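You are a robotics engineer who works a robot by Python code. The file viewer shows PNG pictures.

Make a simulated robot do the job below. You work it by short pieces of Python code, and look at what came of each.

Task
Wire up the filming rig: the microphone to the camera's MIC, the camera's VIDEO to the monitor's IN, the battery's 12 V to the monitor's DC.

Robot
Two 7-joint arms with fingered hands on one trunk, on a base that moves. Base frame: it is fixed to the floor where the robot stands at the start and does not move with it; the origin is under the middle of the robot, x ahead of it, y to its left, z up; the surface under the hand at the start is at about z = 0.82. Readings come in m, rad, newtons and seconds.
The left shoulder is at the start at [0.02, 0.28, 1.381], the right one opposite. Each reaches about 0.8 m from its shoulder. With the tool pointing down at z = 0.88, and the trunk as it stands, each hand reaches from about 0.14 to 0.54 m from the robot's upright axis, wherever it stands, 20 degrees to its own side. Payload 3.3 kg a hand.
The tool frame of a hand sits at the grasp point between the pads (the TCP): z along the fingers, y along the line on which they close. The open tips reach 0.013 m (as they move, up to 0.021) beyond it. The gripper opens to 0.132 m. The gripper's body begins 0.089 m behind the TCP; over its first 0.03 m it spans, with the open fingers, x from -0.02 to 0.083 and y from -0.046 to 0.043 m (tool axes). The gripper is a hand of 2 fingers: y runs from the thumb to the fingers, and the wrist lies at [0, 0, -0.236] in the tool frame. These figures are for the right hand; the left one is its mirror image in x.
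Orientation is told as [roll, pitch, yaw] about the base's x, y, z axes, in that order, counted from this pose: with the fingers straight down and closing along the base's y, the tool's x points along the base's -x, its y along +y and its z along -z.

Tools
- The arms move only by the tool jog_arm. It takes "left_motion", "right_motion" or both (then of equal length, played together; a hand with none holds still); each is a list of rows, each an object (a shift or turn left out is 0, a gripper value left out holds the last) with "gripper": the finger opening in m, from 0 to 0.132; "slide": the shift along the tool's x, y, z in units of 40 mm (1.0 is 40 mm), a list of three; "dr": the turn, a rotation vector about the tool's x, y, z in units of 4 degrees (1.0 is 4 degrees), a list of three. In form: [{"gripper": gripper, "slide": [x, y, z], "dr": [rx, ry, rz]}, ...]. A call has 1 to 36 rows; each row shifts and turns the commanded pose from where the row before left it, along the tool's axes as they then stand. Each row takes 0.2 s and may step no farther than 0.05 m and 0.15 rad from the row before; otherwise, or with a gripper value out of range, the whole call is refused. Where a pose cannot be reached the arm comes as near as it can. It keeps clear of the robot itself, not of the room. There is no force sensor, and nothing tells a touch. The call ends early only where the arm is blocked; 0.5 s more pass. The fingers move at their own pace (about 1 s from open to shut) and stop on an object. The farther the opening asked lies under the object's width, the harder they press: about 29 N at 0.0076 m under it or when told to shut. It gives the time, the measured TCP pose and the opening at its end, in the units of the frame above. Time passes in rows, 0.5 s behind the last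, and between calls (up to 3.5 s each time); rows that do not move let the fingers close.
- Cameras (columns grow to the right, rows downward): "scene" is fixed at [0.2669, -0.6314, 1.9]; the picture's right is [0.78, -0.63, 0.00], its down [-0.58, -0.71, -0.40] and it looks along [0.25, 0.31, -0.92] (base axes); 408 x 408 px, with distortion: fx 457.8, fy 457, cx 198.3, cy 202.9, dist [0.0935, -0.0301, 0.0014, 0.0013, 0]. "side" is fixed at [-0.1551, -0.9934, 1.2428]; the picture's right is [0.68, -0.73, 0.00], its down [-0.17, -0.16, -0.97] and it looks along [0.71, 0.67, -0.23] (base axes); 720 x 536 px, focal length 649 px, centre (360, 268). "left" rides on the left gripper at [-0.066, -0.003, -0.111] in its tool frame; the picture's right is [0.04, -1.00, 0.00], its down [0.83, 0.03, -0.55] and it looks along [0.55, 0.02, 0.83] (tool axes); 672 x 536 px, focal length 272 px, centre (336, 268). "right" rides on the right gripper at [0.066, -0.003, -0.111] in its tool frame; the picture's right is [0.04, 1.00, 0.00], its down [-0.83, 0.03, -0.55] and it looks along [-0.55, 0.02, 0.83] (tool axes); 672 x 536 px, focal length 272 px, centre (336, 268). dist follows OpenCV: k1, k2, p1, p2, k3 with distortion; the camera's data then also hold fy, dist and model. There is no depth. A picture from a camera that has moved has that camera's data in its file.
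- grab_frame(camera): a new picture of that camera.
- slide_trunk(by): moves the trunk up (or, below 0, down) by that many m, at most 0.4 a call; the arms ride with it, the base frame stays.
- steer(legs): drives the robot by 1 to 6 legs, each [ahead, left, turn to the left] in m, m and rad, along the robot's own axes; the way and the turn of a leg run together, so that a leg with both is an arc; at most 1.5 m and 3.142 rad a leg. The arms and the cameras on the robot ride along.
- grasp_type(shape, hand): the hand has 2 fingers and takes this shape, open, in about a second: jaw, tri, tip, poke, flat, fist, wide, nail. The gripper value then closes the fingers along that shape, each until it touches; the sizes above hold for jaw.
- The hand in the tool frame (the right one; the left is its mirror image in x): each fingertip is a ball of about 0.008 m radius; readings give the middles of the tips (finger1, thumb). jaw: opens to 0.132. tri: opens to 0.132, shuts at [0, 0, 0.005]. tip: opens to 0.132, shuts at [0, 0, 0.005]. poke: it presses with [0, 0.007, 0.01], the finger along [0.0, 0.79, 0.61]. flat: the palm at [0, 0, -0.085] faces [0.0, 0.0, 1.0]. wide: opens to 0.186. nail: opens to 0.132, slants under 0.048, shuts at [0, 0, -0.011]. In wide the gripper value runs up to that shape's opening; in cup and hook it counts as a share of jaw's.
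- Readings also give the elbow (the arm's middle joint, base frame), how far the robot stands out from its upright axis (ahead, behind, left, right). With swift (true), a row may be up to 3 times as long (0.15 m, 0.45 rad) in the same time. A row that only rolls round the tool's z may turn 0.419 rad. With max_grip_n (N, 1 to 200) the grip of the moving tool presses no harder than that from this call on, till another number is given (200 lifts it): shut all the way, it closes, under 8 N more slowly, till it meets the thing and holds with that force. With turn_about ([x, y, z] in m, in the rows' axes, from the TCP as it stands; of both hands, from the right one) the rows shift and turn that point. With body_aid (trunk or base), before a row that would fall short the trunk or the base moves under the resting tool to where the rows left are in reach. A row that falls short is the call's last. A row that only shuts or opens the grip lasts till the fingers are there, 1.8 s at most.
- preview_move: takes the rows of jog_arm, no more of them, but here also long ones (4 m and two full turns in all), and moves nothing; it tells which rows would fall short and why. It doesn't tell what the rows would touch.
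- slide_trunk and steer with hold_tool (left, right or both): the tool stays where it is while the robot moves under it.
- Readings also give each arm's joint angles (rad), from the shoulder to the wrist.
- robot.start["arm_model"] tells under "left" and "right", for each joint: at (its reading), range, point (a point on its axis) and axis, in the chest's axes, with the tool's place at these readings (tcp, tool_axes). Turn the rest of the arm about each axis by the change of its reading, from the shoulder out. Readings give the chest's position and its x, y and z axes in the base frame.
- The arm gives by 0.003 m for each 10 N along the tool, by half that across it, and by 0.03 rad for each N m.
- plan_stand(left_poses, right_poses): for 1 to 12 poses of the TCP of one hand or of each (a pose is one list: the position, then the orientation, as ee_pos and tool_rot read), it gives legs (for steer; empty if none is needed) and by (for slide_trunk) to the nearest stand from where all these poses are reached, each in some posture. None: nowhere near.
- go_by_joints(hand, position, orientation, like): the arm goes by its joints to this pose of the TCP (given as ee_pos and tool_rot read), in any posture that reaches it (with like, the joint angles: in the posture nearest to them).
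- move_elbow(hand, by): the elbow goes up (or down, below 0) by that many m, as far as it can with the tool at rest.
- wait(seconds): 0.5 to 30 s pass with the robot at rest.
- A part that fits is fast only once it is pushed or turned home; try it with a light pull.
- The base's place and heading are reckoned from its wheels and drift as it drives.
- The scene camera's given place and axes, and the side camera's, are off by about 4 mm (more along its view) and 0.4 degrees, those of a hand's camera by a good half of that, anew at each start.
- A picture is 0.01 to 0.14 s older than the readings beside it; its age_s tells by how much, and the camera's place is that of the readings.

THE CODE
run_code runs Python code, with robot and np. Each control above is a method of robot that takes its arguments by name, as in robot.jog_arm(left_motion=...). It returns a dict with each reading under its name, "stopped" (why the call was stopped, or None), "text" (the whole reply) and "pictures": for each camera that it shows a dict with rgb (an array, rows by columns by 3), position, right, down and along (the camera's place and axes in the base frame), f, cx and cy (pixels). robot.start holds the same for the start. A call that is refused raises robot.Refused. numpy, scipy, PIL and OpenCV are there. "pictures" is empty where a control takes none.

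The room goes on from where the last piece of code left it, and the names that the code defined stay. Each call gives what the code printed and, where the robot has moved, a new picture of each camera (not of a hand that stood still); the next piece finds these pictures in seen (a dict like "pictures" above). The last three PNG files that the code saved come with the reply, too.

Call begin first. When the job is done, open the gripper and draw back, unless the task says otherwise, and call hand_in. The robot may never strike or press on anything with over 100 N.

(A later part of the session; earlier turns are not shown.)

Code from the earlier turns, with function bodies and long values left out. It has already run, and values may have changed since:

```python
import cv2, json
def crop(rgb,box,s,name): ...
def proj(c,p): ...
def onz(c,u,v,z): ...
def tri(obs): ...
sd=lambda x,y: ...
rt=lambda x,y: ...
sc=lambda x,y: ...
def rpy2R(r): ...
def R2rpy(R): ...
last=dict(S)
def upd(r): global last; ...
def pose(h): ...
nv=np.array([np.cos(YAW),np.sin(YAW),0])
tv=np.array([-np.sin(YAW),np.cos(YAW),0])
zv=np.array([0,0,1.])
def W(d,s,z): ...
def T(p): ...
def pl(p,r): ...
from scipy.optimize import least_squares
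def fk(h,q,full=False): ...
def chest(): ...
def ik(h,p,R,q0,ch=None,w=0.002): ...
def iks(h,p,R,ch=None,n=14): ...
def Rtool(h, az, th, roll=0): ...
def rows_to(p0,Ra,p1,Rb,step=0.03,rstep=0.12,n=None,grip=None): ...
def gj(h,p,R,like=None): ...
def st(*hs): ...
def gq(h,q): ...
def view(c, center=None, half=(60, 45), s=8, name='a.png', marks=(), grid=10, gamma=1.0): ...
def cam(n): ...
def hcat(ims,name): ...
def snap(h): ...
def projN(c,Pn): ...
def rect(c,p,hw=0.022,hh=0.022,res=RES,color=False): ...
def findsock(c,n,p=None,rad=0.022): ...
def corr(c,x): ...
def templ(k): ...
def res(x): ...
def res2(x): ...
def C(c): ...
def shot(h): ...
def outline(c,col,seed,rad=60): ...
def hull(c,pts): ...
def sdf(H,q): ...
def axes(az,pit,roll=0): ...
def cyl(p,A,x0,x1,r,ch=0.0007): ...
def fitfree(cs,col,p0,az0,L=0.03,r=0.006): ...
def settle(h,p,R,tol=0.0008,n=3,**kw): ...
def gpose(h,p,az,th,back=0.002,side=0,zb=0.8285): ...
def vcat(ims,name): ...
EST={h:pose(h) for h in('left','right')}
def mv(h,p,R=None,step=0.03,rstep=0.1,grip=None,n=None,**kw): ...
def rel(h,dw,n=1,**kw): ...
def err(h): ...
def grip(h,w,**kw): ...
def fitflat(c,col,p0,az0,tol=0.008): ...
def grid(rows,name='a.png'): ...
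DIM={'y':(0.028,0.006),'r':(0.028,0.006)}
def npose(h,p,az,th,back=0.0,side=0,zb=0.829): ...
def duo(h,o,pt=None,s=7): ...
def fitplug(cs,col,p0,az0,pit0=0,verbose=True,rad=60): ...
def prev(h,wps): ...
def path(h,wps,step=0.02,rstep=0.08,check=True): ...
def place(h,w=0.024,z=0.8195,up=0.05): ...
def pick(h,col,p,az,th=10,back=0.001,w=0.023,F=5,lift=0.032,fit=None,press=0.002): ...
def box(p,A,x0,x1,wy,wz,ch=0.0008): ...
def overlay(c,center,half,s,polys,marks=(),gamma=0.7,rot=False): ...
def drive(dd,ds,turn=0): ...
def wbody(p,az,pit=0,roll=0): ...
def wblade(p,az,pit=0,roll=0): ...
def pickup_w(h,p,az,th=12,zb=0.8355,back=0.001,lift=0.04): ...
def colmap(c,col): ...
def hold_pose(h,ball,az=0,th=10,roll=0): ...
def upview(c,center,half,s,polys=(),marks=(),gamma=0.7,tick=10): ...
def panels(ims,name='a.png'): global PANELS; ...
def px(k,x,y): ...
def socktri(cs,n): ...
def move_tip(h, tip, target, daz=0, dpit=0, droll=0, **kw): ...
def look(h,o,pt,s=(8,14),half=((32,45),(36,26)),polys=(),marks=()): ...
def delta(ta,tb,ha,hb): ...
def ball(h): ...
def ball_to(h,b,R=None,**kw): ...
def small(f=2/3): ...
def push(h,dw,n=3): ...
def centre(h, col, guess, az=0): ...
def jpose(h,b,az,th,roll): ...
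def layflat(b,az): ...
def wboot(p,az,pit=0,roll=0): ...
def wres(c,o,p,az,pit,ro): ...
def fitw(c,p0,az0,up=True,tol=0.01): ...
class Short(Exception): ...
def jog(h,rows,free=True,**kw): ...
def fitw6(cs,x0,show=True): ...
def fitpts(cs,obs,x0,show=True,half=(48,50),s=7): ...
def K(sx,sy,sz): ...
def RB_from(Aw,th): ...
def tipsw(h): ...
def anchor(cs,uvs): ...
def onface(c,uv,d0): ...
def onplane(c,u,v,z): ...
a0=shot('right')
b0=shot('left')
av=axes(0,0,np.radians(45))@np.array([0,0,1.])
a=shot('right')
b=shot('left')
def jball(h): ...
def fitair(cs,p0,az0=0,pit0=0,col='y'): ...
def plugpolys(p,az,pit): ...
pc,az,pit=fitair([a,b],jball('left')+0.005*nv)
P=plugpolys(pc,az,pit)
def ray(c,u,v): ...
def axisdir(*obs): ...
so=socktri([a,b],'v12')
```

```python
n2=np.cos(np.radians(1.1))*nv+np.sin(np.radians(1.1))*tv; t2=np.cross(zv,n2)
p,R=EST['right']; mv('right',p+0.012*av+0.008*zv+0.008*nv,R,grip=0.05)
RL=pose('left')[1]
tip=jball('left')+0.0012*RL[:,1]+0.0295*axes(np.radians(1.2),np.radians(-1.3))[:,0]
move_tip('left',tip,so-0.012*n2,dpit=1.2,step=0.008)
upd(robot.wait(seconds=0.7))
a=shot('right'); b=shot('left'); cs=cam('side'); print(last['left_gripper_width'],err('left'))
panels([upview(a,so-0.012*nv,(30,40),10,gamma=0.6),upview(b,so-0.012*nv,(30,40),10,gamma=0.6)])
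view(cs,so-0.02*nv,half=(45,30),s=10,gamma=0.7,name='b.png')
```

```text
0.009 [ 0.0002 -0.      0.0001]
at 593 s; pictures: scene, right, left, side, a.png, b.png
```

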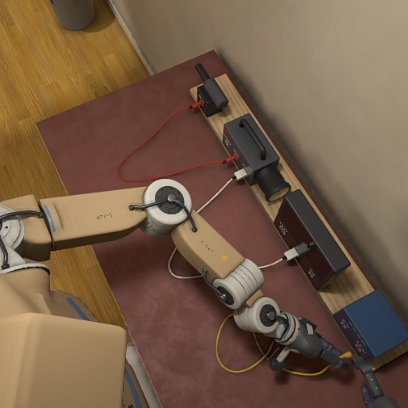

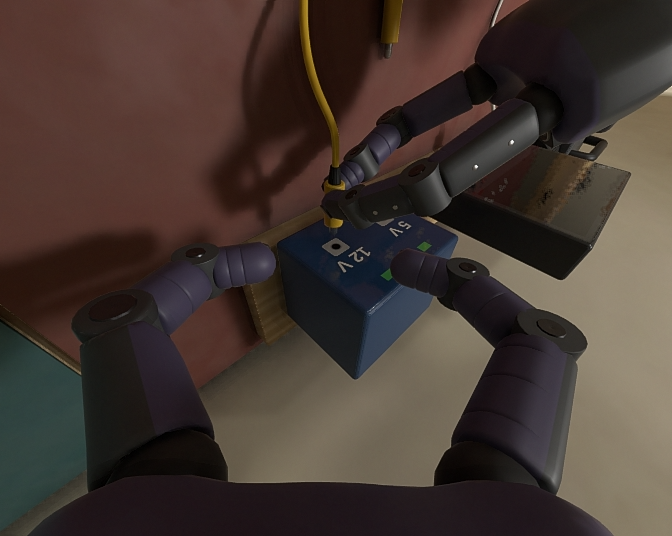

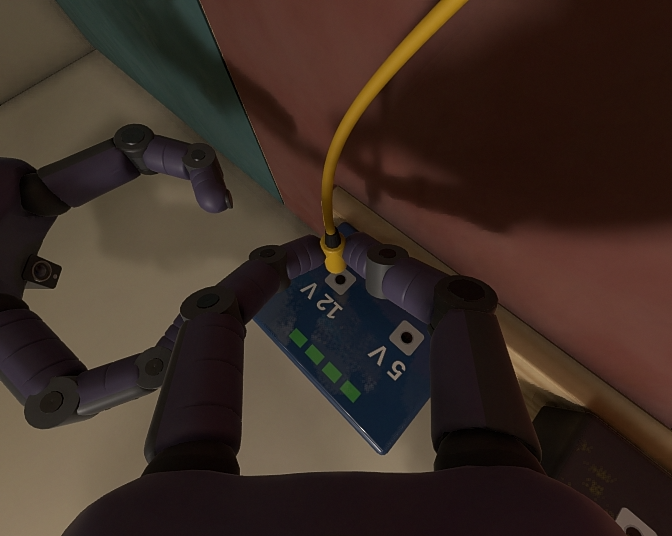

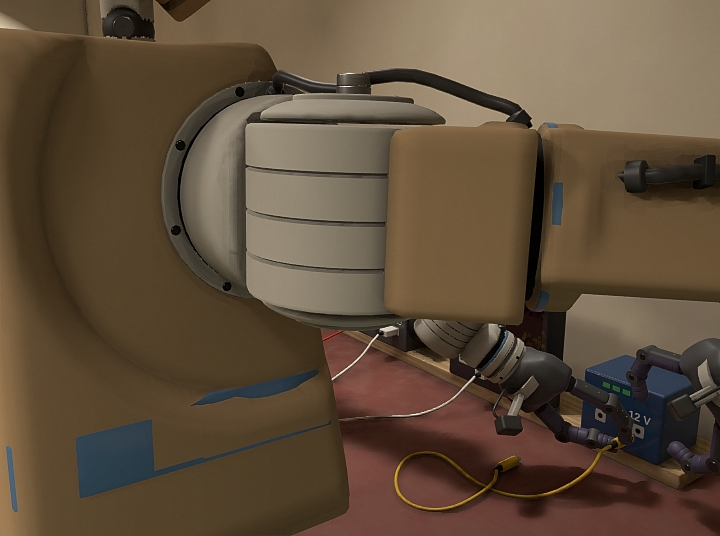

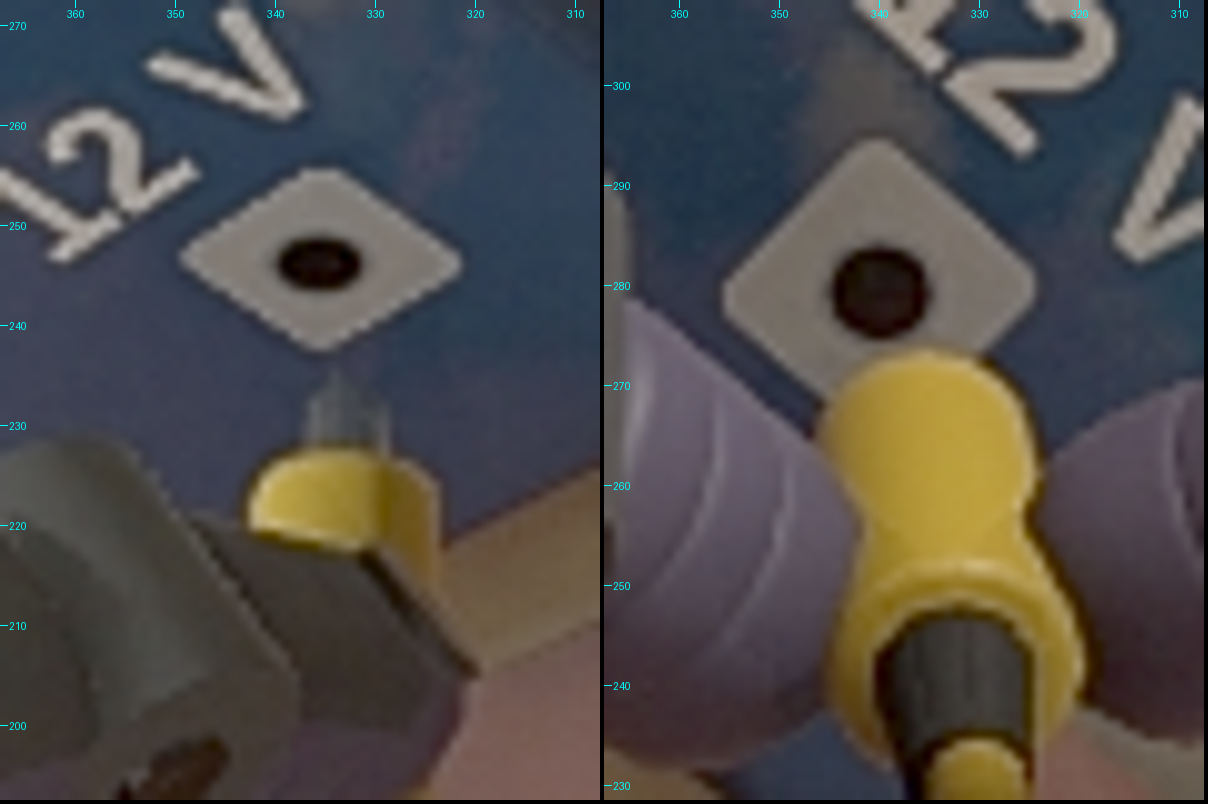

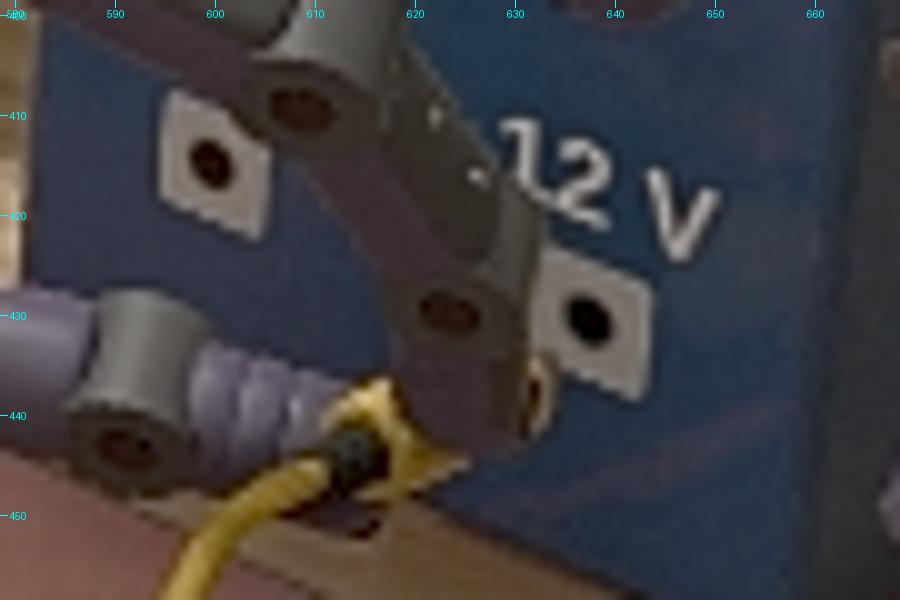

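```python
dl,so=delta((333.15,222.2),(335.35,263.0),px(0,320,263),px(1,880,292))
gap=dl@n2-0.0095; lat=dl-(dl@n2)*n2; print('gap',gap,'lat',T(lat))
rel('left',lat+(gap-0.005)*n2,n=3)
upd(robot.wait(seconds=1.0))
a=shot('right'); b=shot('left'); print(last['left_gripper_width'],err('left'))
panels([upview(a,so-0.008*nv,(24,28),12,gamma=0.6),upview(b,so-0.008*nv,(24,28),12,gamma=0.6)])
```

```text
tip [ 0.7258 -0.6001  0.8733] [array([2.2, 1.2]), array([ 0.5, -2.8])] hole [ 0.7474 -0.597   0.8739] [array([2.3, 1.1]), array([ 0.6, -2.8])] delta [0.0216 0.0031 0.0006]
gap 0.012178497322958453 lat [-0.0001  0.0027  0.0006]
0.0091 [ 0.0012 -0.0003 -0.0004]
at 595 s; pictures: scene, left, side, a.png
```

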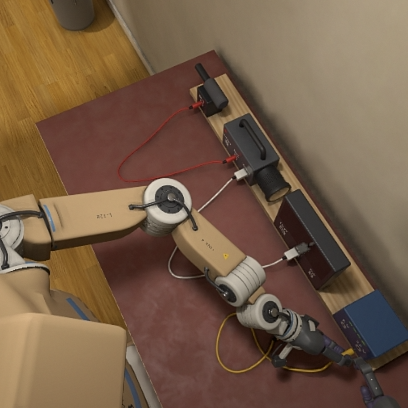

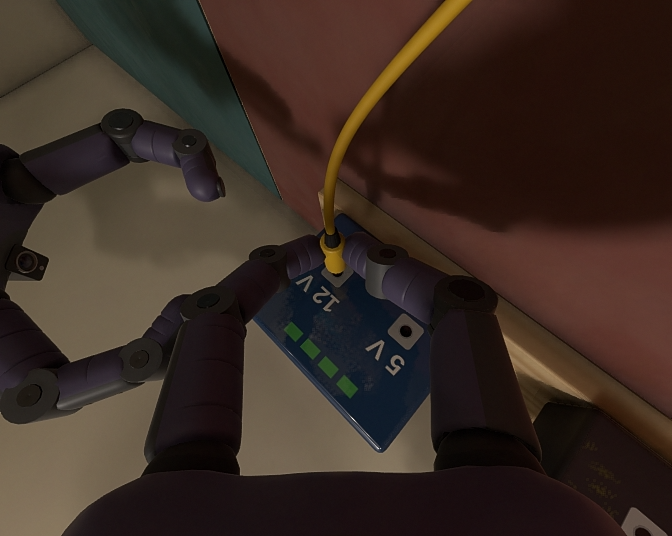

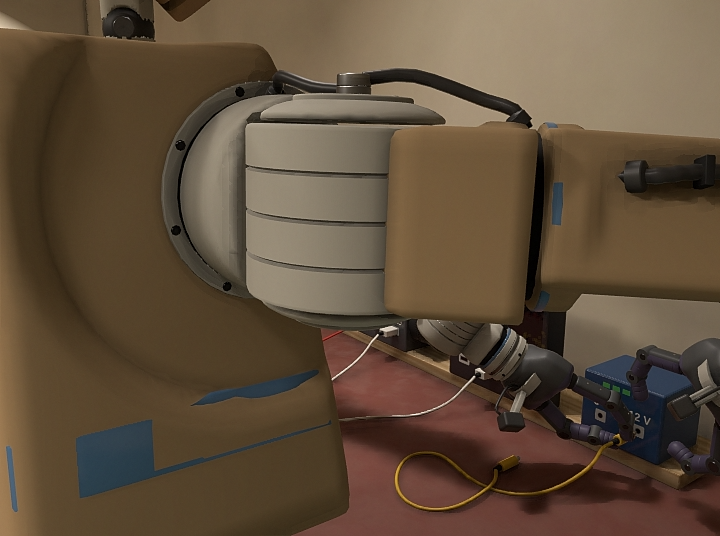

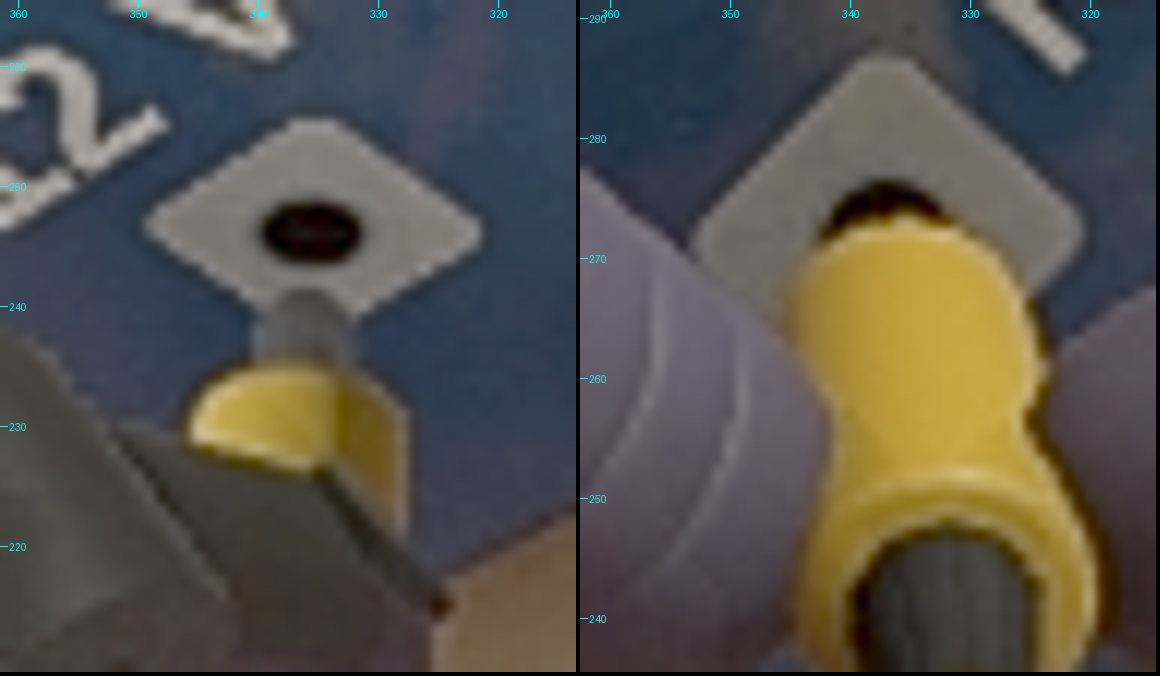

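```python
dl,so=delta(px(0,298.5,429),px(1,914.5,338),px(0,312,233),px(1,887,239))
gap=dl@n2-0.0095; lat=dl-(dl@n2)*n2; print('gap',gap,'lat',T(lat))
push('left',lat+(gap-0.0015)*n2,n=3)
upd(robot.wait(seconds=1.0))
a=shot('right'); b=shot('left'); print(last['left_gripper_width'],err('left'),T(jball('left')))
panels([upview(a,so-0.008*nv,(24,28),12,gamma=0.6),upview(b,so-0.008*nv,(24,28),12,gamma=0.6)])
```

```text
tip [ 0.7319 -0.598   0.8752] [array([2.4, 1.3]), array([ 0.7, -3.3])] hole [ 0.7464 -0.5977  0.8746] [array([2.3, 1.2]), array([ 0.7, -3. ])] delta [ 0.0146  0.0003 -0.0005]
gap 0.005068825252443707 lat [-0.      0.     -0.0005]
ball [ 0.7054 -0.5845  0.8836] err [-0.0013  0.0018  0.0007] rot [0.0007 0.0011 0.0019] None
0.0091 [-0.0016  0.0017  0.0007] [ 0.7141 -0.5935  0.8749]
at 597 s; pictures: scene, left, side, a.png
```

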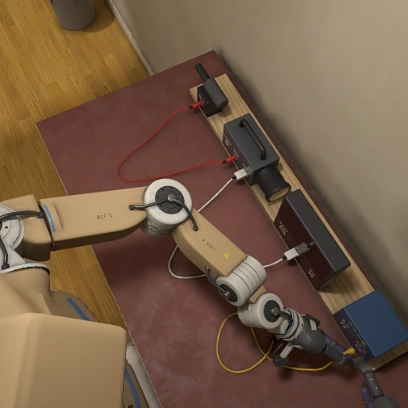

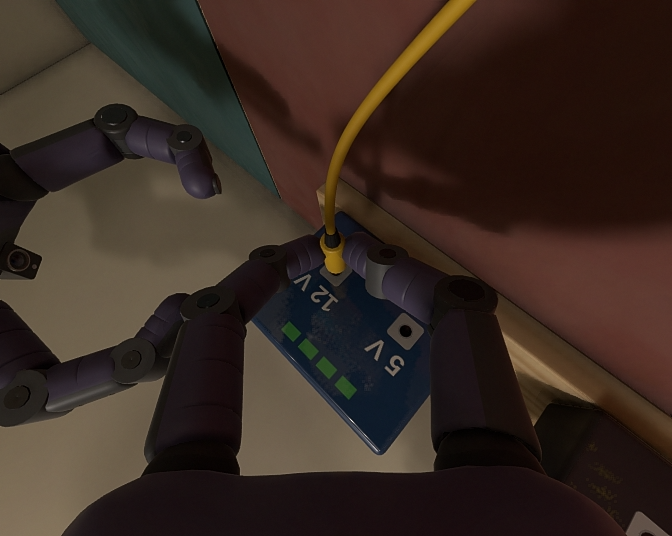

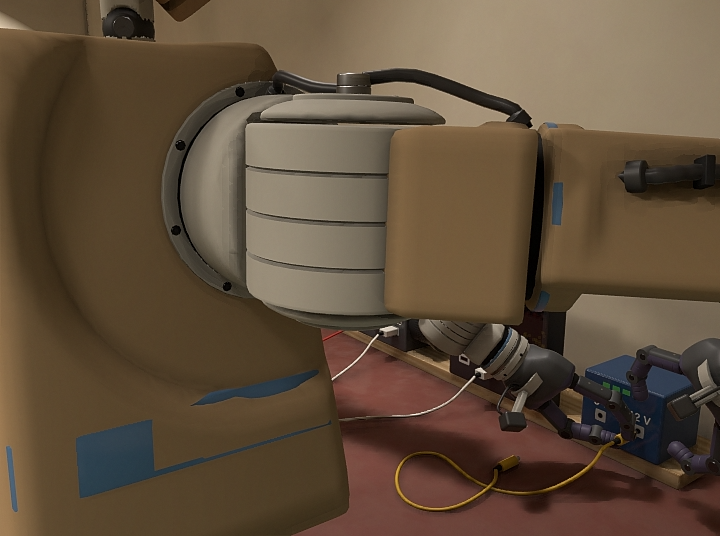

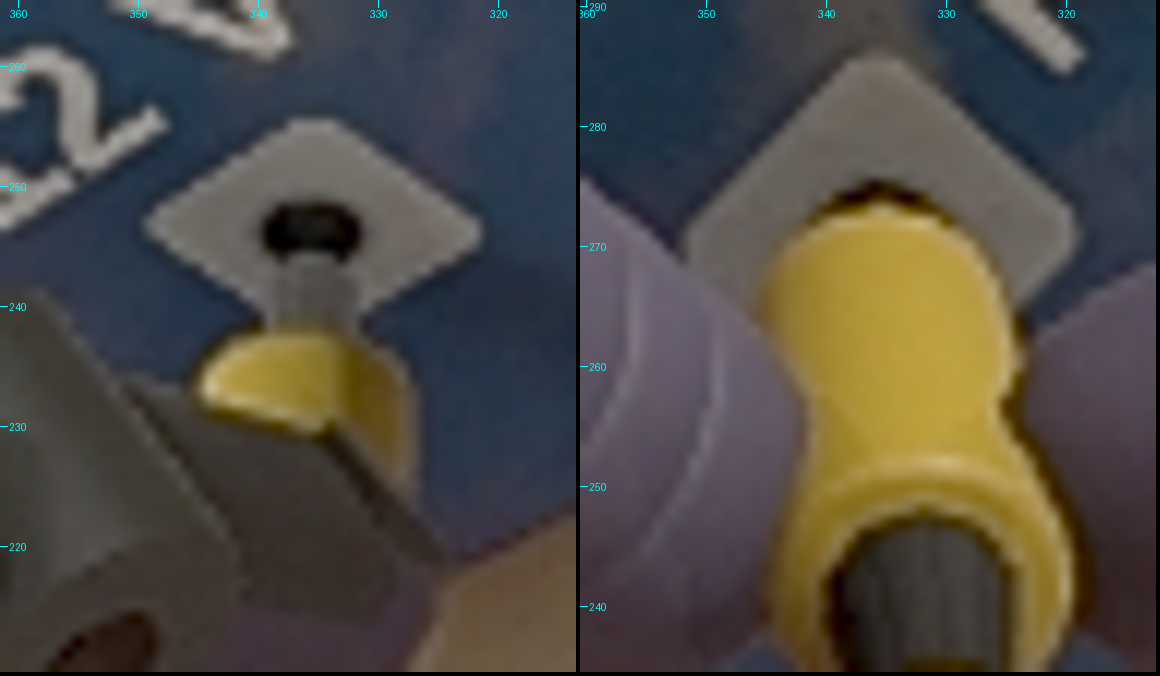

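```python
push('left',0.004*n2+0.0004*av+0.0005*t2,n=3)
upd(robot.wait(seconds=0.5))
a=shot('right'); b=shot('left'); print(last['left_gripper_width'],err('left'),T(jball('left')))
panels([upview(a,so-0.008*nv,(24,28),12,gamma=0.6),upview(b,so-0.008*nv,(24,28),12,gamma=0.6)])
```

```text
ball [ 0.7101 -0.5857  0.883 ] err [-0.0006  0.0003 -0.0001] rot [ 0.0012  0.0002 -0.0031] None
0.009 [-0.0003  0.0005 -0.    ] [ 0.7194 -0.5943  0.8744]
at 598 s; pictures: scene, left, side, a.png
```

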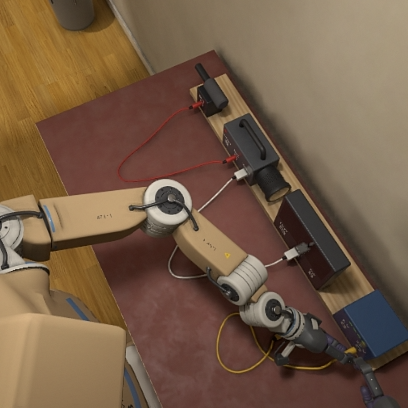

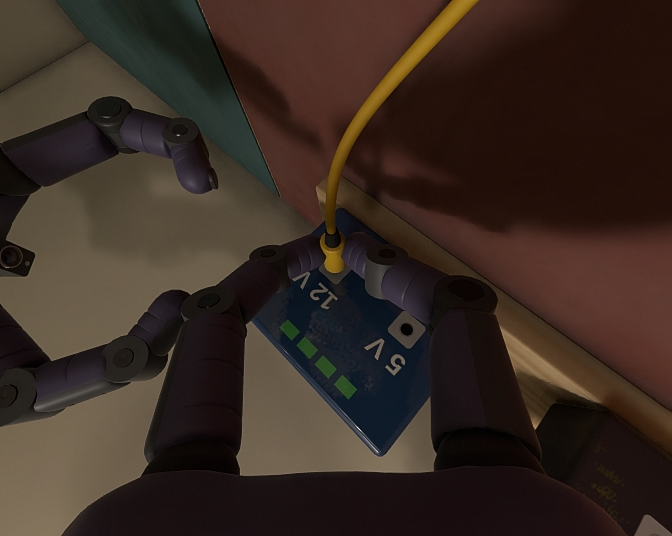

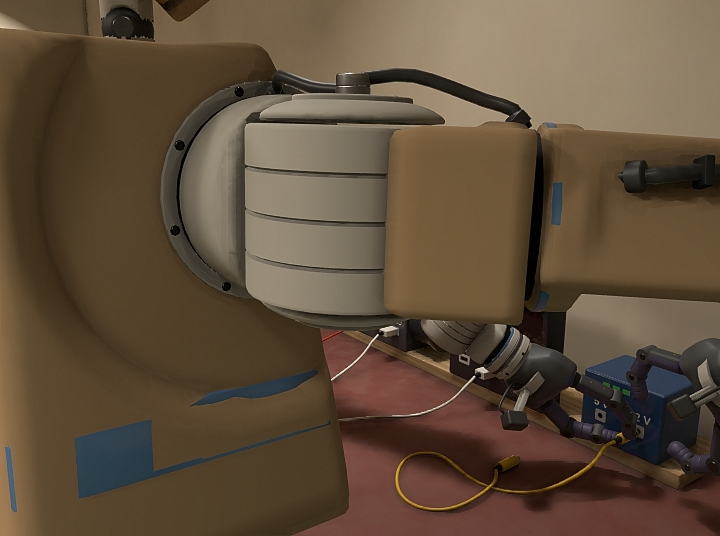

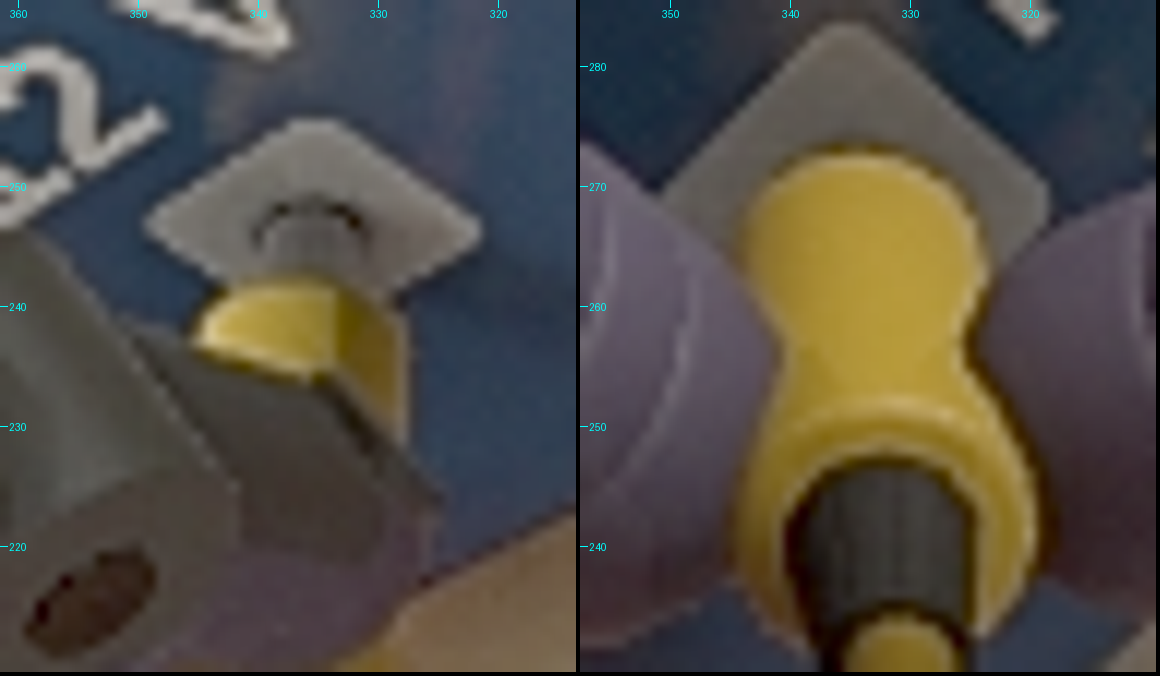

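```python
def stepin(h,o,dw,n=3,half=(24,28),s=12):
    global a,b
    push(h,dw,n)
    a=shot(o); b=shot(h); print('w',last[h+'_gripper_width'],'err',err(h),'ball',T(jball(h)))
    panels([upview(a,so-0.008*nv,half,s,gamma=0.6),upview(b,so-0.008*nv,half,s,gamma=0.6)])
grip('left',0.0,max_grip_n=22)
stepin('left','right',0.004*n2)
```

```text
width 0.0087 [ 0.0004  0.0121  0.0037  0.0001 -0.0092  0.0046]
ball [ 0.7117 -0.5865  0.8843] err [-0.0031 -0.0006  0.0012] rot [-0.0001  0.0007 -0.0045] None
w 0.0086 err [-0.0031 -0.0006  0.0012] ball [ 0.7206 -0.5954  0.8756]
at 600 s; pictures: scene, side, a.png
```

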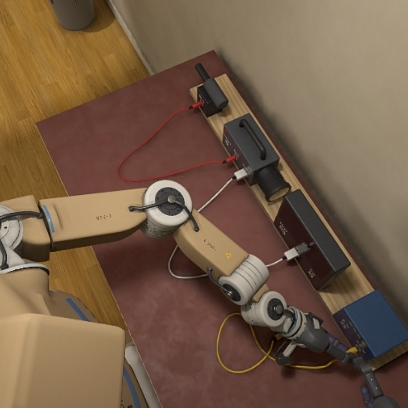

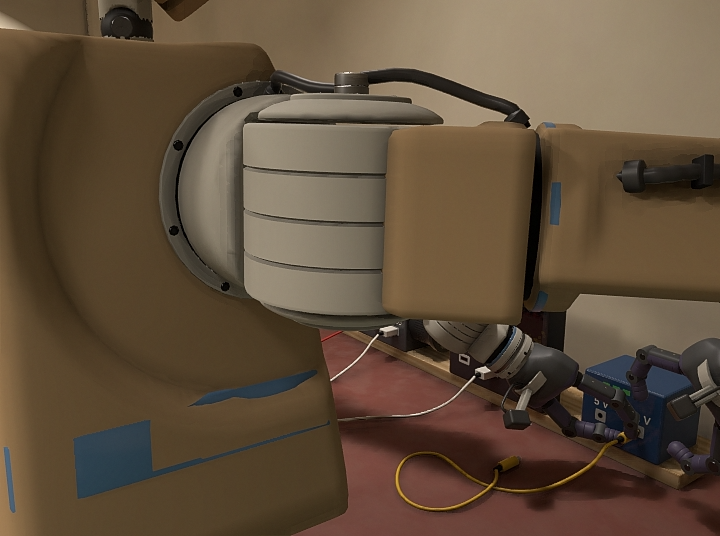

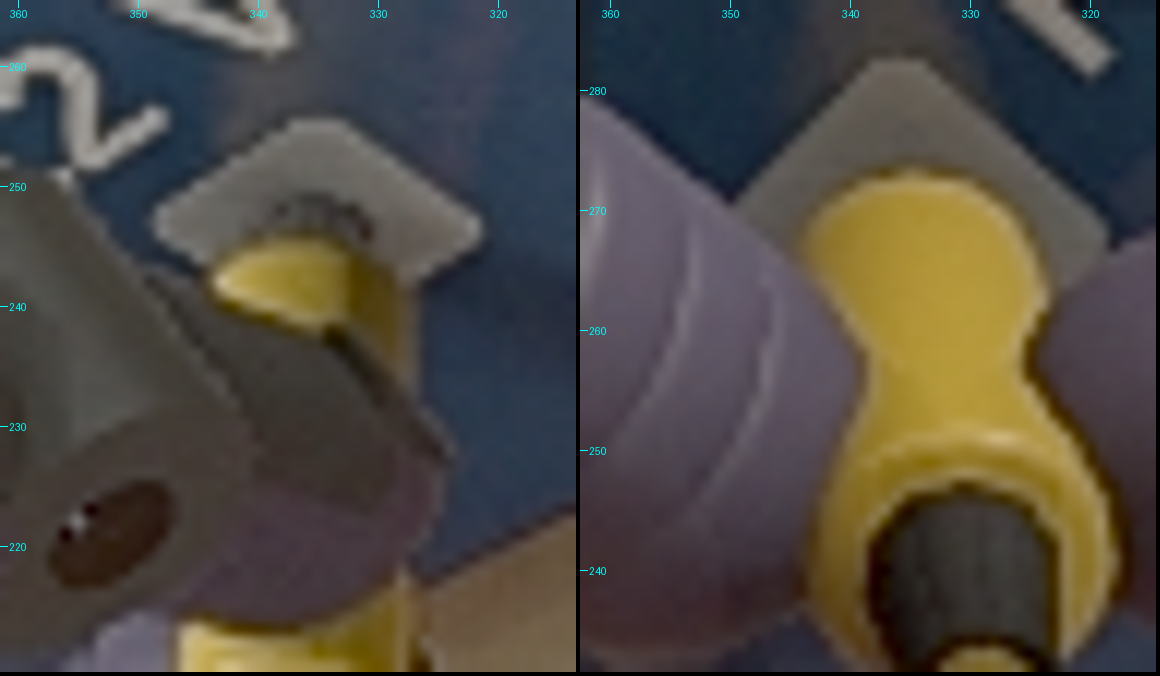

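```python
stepin('left','right',0.003*n2-0.002*av)
```

```text
ball [ 0.7143 -0.5859  0.8817] err [-0.0034 -0.0015 -0.    ] rot [ 0.002   0.0006 -0.0076] None
w 0.009 err [-0.0034 -0.0015 -0.    ] ball [ 0.7232 -0.5948  0.873 ]
at 601 s; pictures: scene, side, a.png
```

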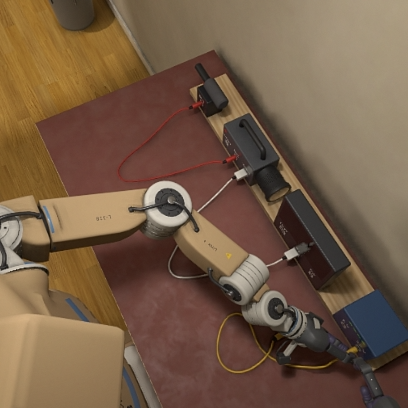

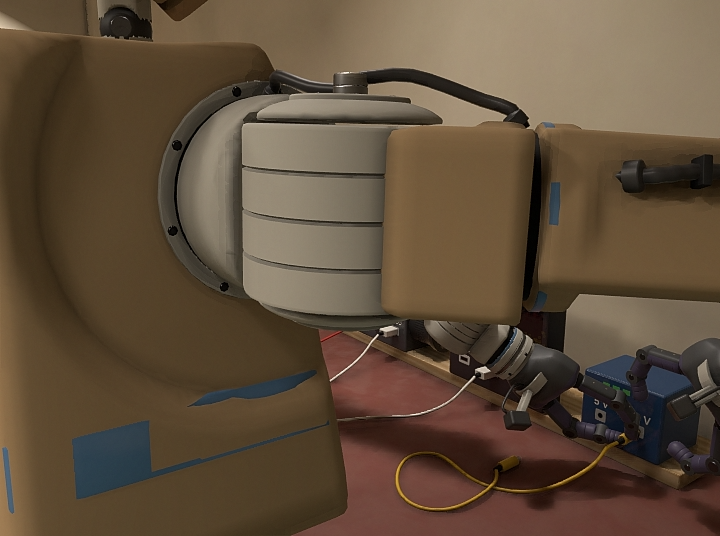

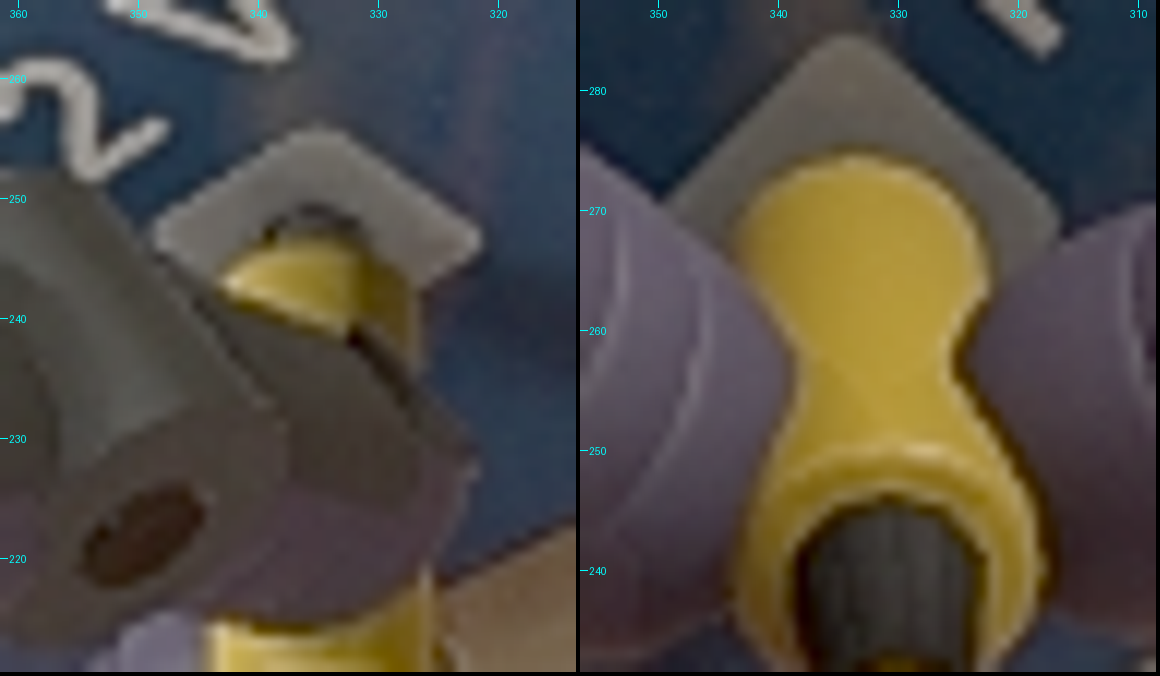

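```python
stepin('left','right',0.0035*n2+0.001*zv+0.0008*t2)
```

```text
ball [ 0.7159 -0.5851  0.8838] err [-0.0054 -0.0016  0.0011] rot [-0.0005  0.0016 -0.0095] None
w 0.0091 err [-0.0054 -0.0016  0.0011] ball [ 0.7248 -0.594   0.8751]
at 602 s; pictures: scene, left, side, a.png
```

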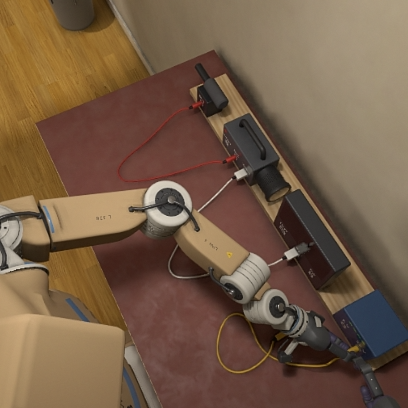

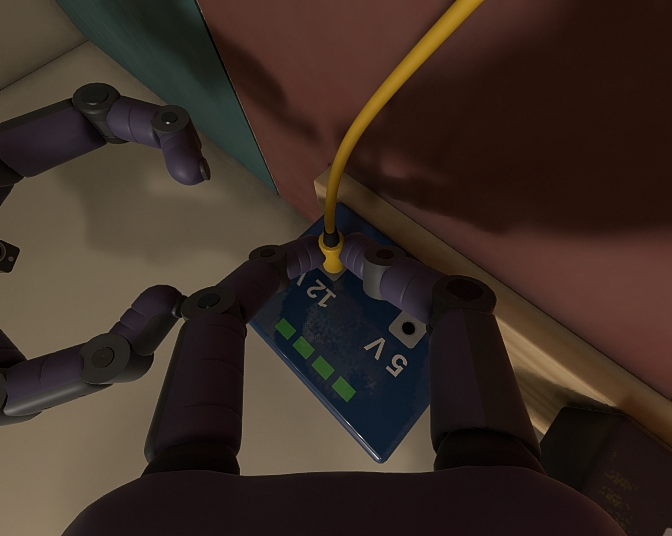

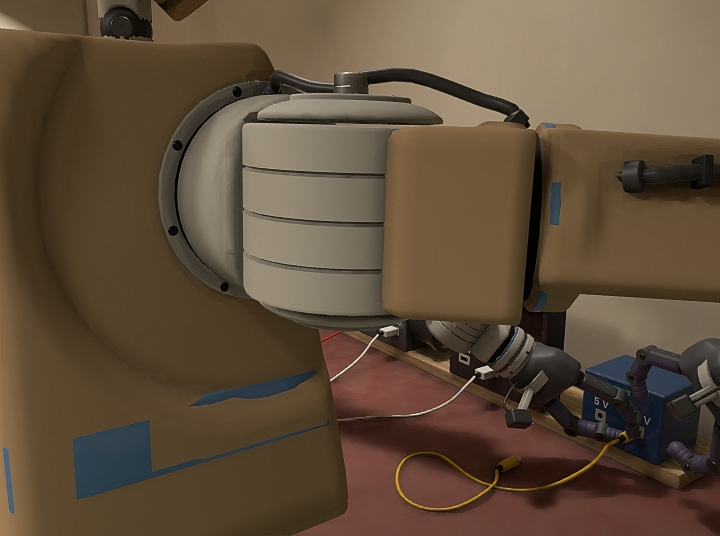

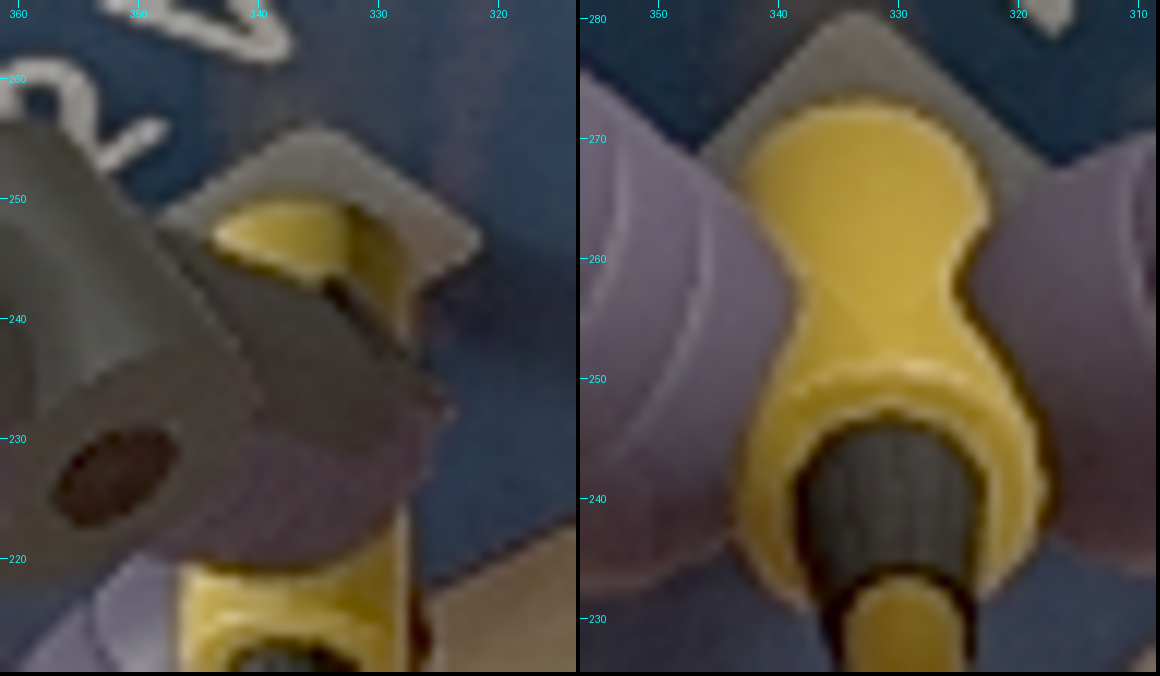

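```python
stepin('left','right',0.0025*n2-0.0005*zv)
upd(robot.wait(seconds=0.7)); print(T(jball('left')),err('left'))
a=shot('right'); b=shot('left')
panels([upview(a,so-0.008*nv,(24,28),12,gamma=0.6),upview(b,so-0.008*nv,(24,28),12,gamma=0.6)])
```

```text
ball [ 0.7189 -0.587   0.8835] err [-0.0049 -0.0036  0.0013] rot [-0.0005  0.0016 -0.0095] None
w 0.0094 err [-0.0049 -0.0036  0.0013] ball [ 0.7277 -0.5959  0.8748]
[ 0.7277 -0.5958  0.8748] [-0.0049 -0.0035  0.0013]
at 603 s; pictures: scene, side, a.png
```

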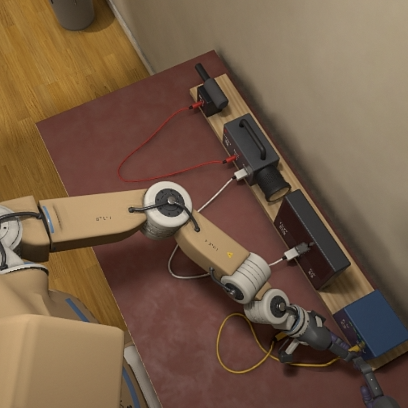

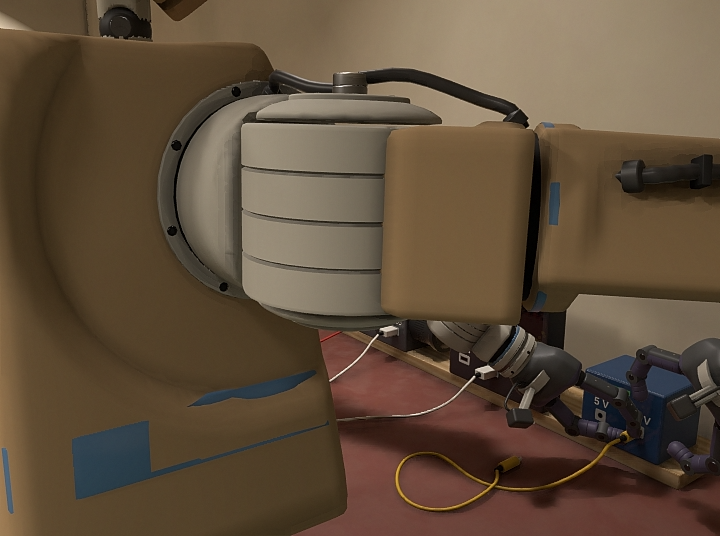

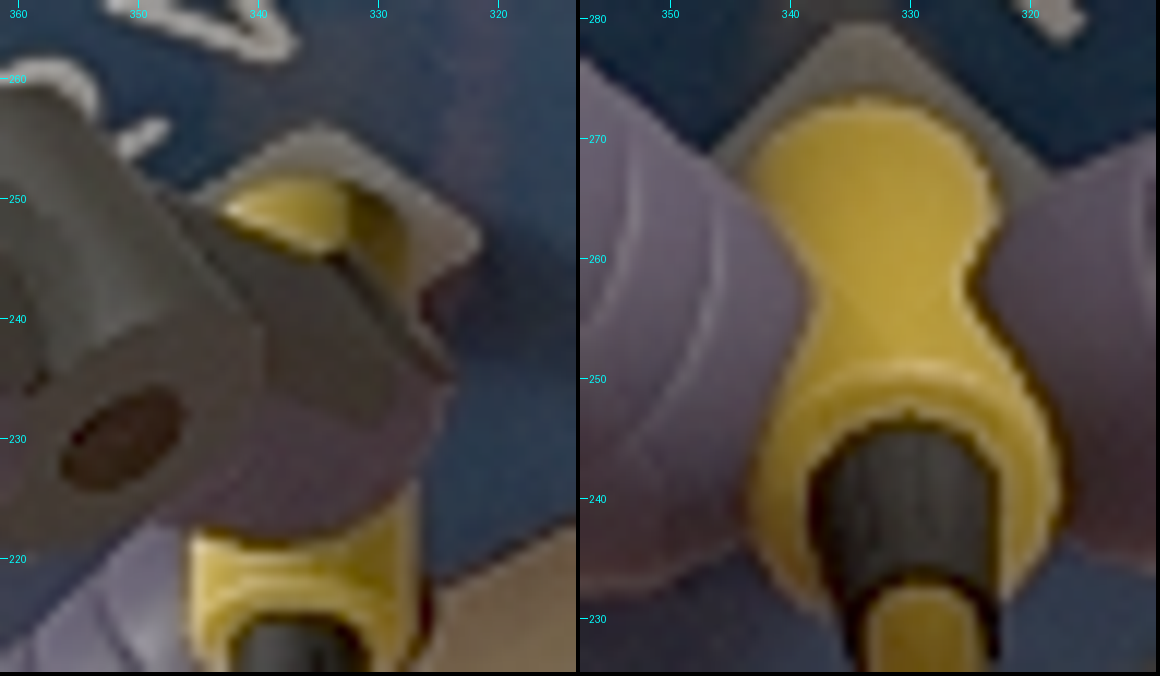

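```python
stepin('left','right',0.002*n2+0.001*t2)
a1,b1=a,b
e=pose('left')[0]-EST['left'][0]
push('left',0.85*e,n=3)
upd(robot.wait(seconds=0.5)); print(T(jball('left')),err('left'))
a=shot('right'); b=shot('left')
grid([[upview(k,so-0.008*nv,(24,24),10,gamma=0.6) for k in (a1,b1)],[upview(k,so-0.008*nv,(24,24),10,gamma=0.6) for k in (a,b)]])
```

```text
ball [ 0.7192 -0.5868  0.8835] err [-0.0066 -0.0044  0.0013] rot [ 0.0007  0.0011 -0.0131] None
w 0.0095 err [-0.0066 -0.0044  0.0013] ball [ 0.728  -0.5958  0.8748]
ball [ 0.7184 -0.5877  0.8838] err [-0.0017 -0.0014  0.0005] rot [ 0.0024 -0.0003 -0.0016] None
[ 0.7274 -0.5965  0.8752] [-0.0017 -0.0014  0.0006]
at 606 s; pictures: scene, side, a.png
```

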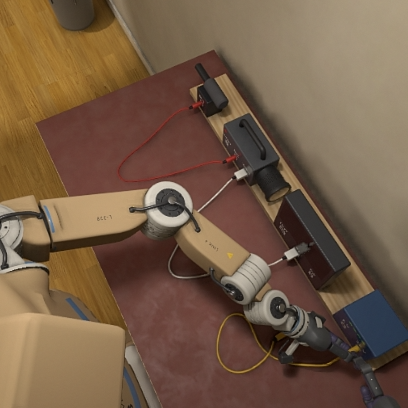

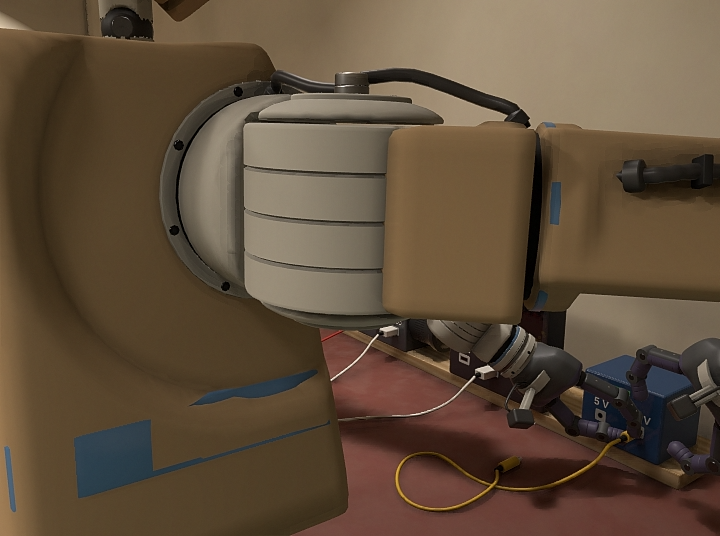

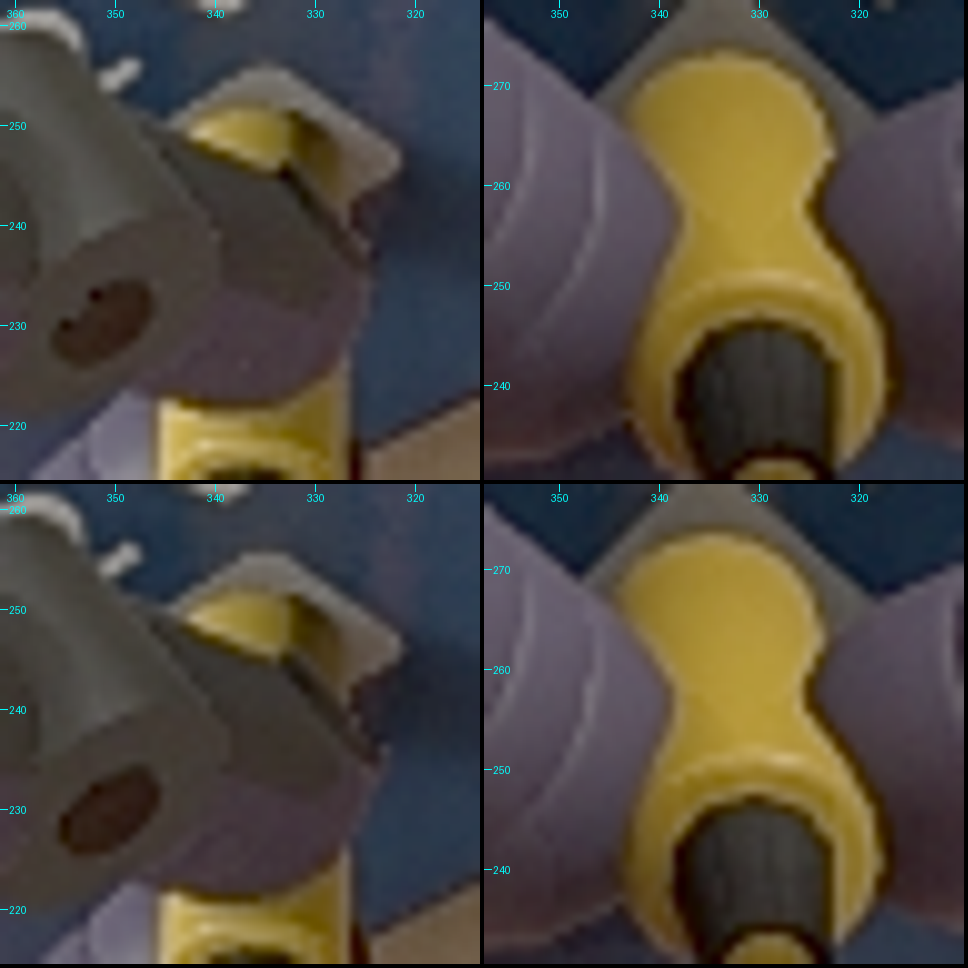

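```python
push('left',pose('left')[0]-EST['left'][0],n=2)
grip('left',0.028)
RL=EST['left'][1]
rel('left',-0.05*RL[:,2],n=4)
upd(robot.wait(seconds=0.5))
a=shot('right'); b=shot('left'); cs=cam('side')
grid([[upview(a,so-0.014*nv,(24,30),10,gamma=0.6,polys=plugpolys(so-0.014*n2,np.radians(1.1),0)[:1]),upview(b,so-0.014*nv,(24,30),10,gamma=0.6)],[view(cs,so-0.02*nv,half=(45,25),s=10,gamma=0.7,name=None)]])
```

```text
ball [ 0.7175 -0.5853  0.8841] err [-0.0009  0.0024  0.0002] rot [ 0.0013 -0.002  -0.0005] None
width 0.0297 [-0.0003  0.0231  0.0044 -0.0003 -0.0226  0.0037]
at 609 s; pictures: scene, left, side, a.png
```

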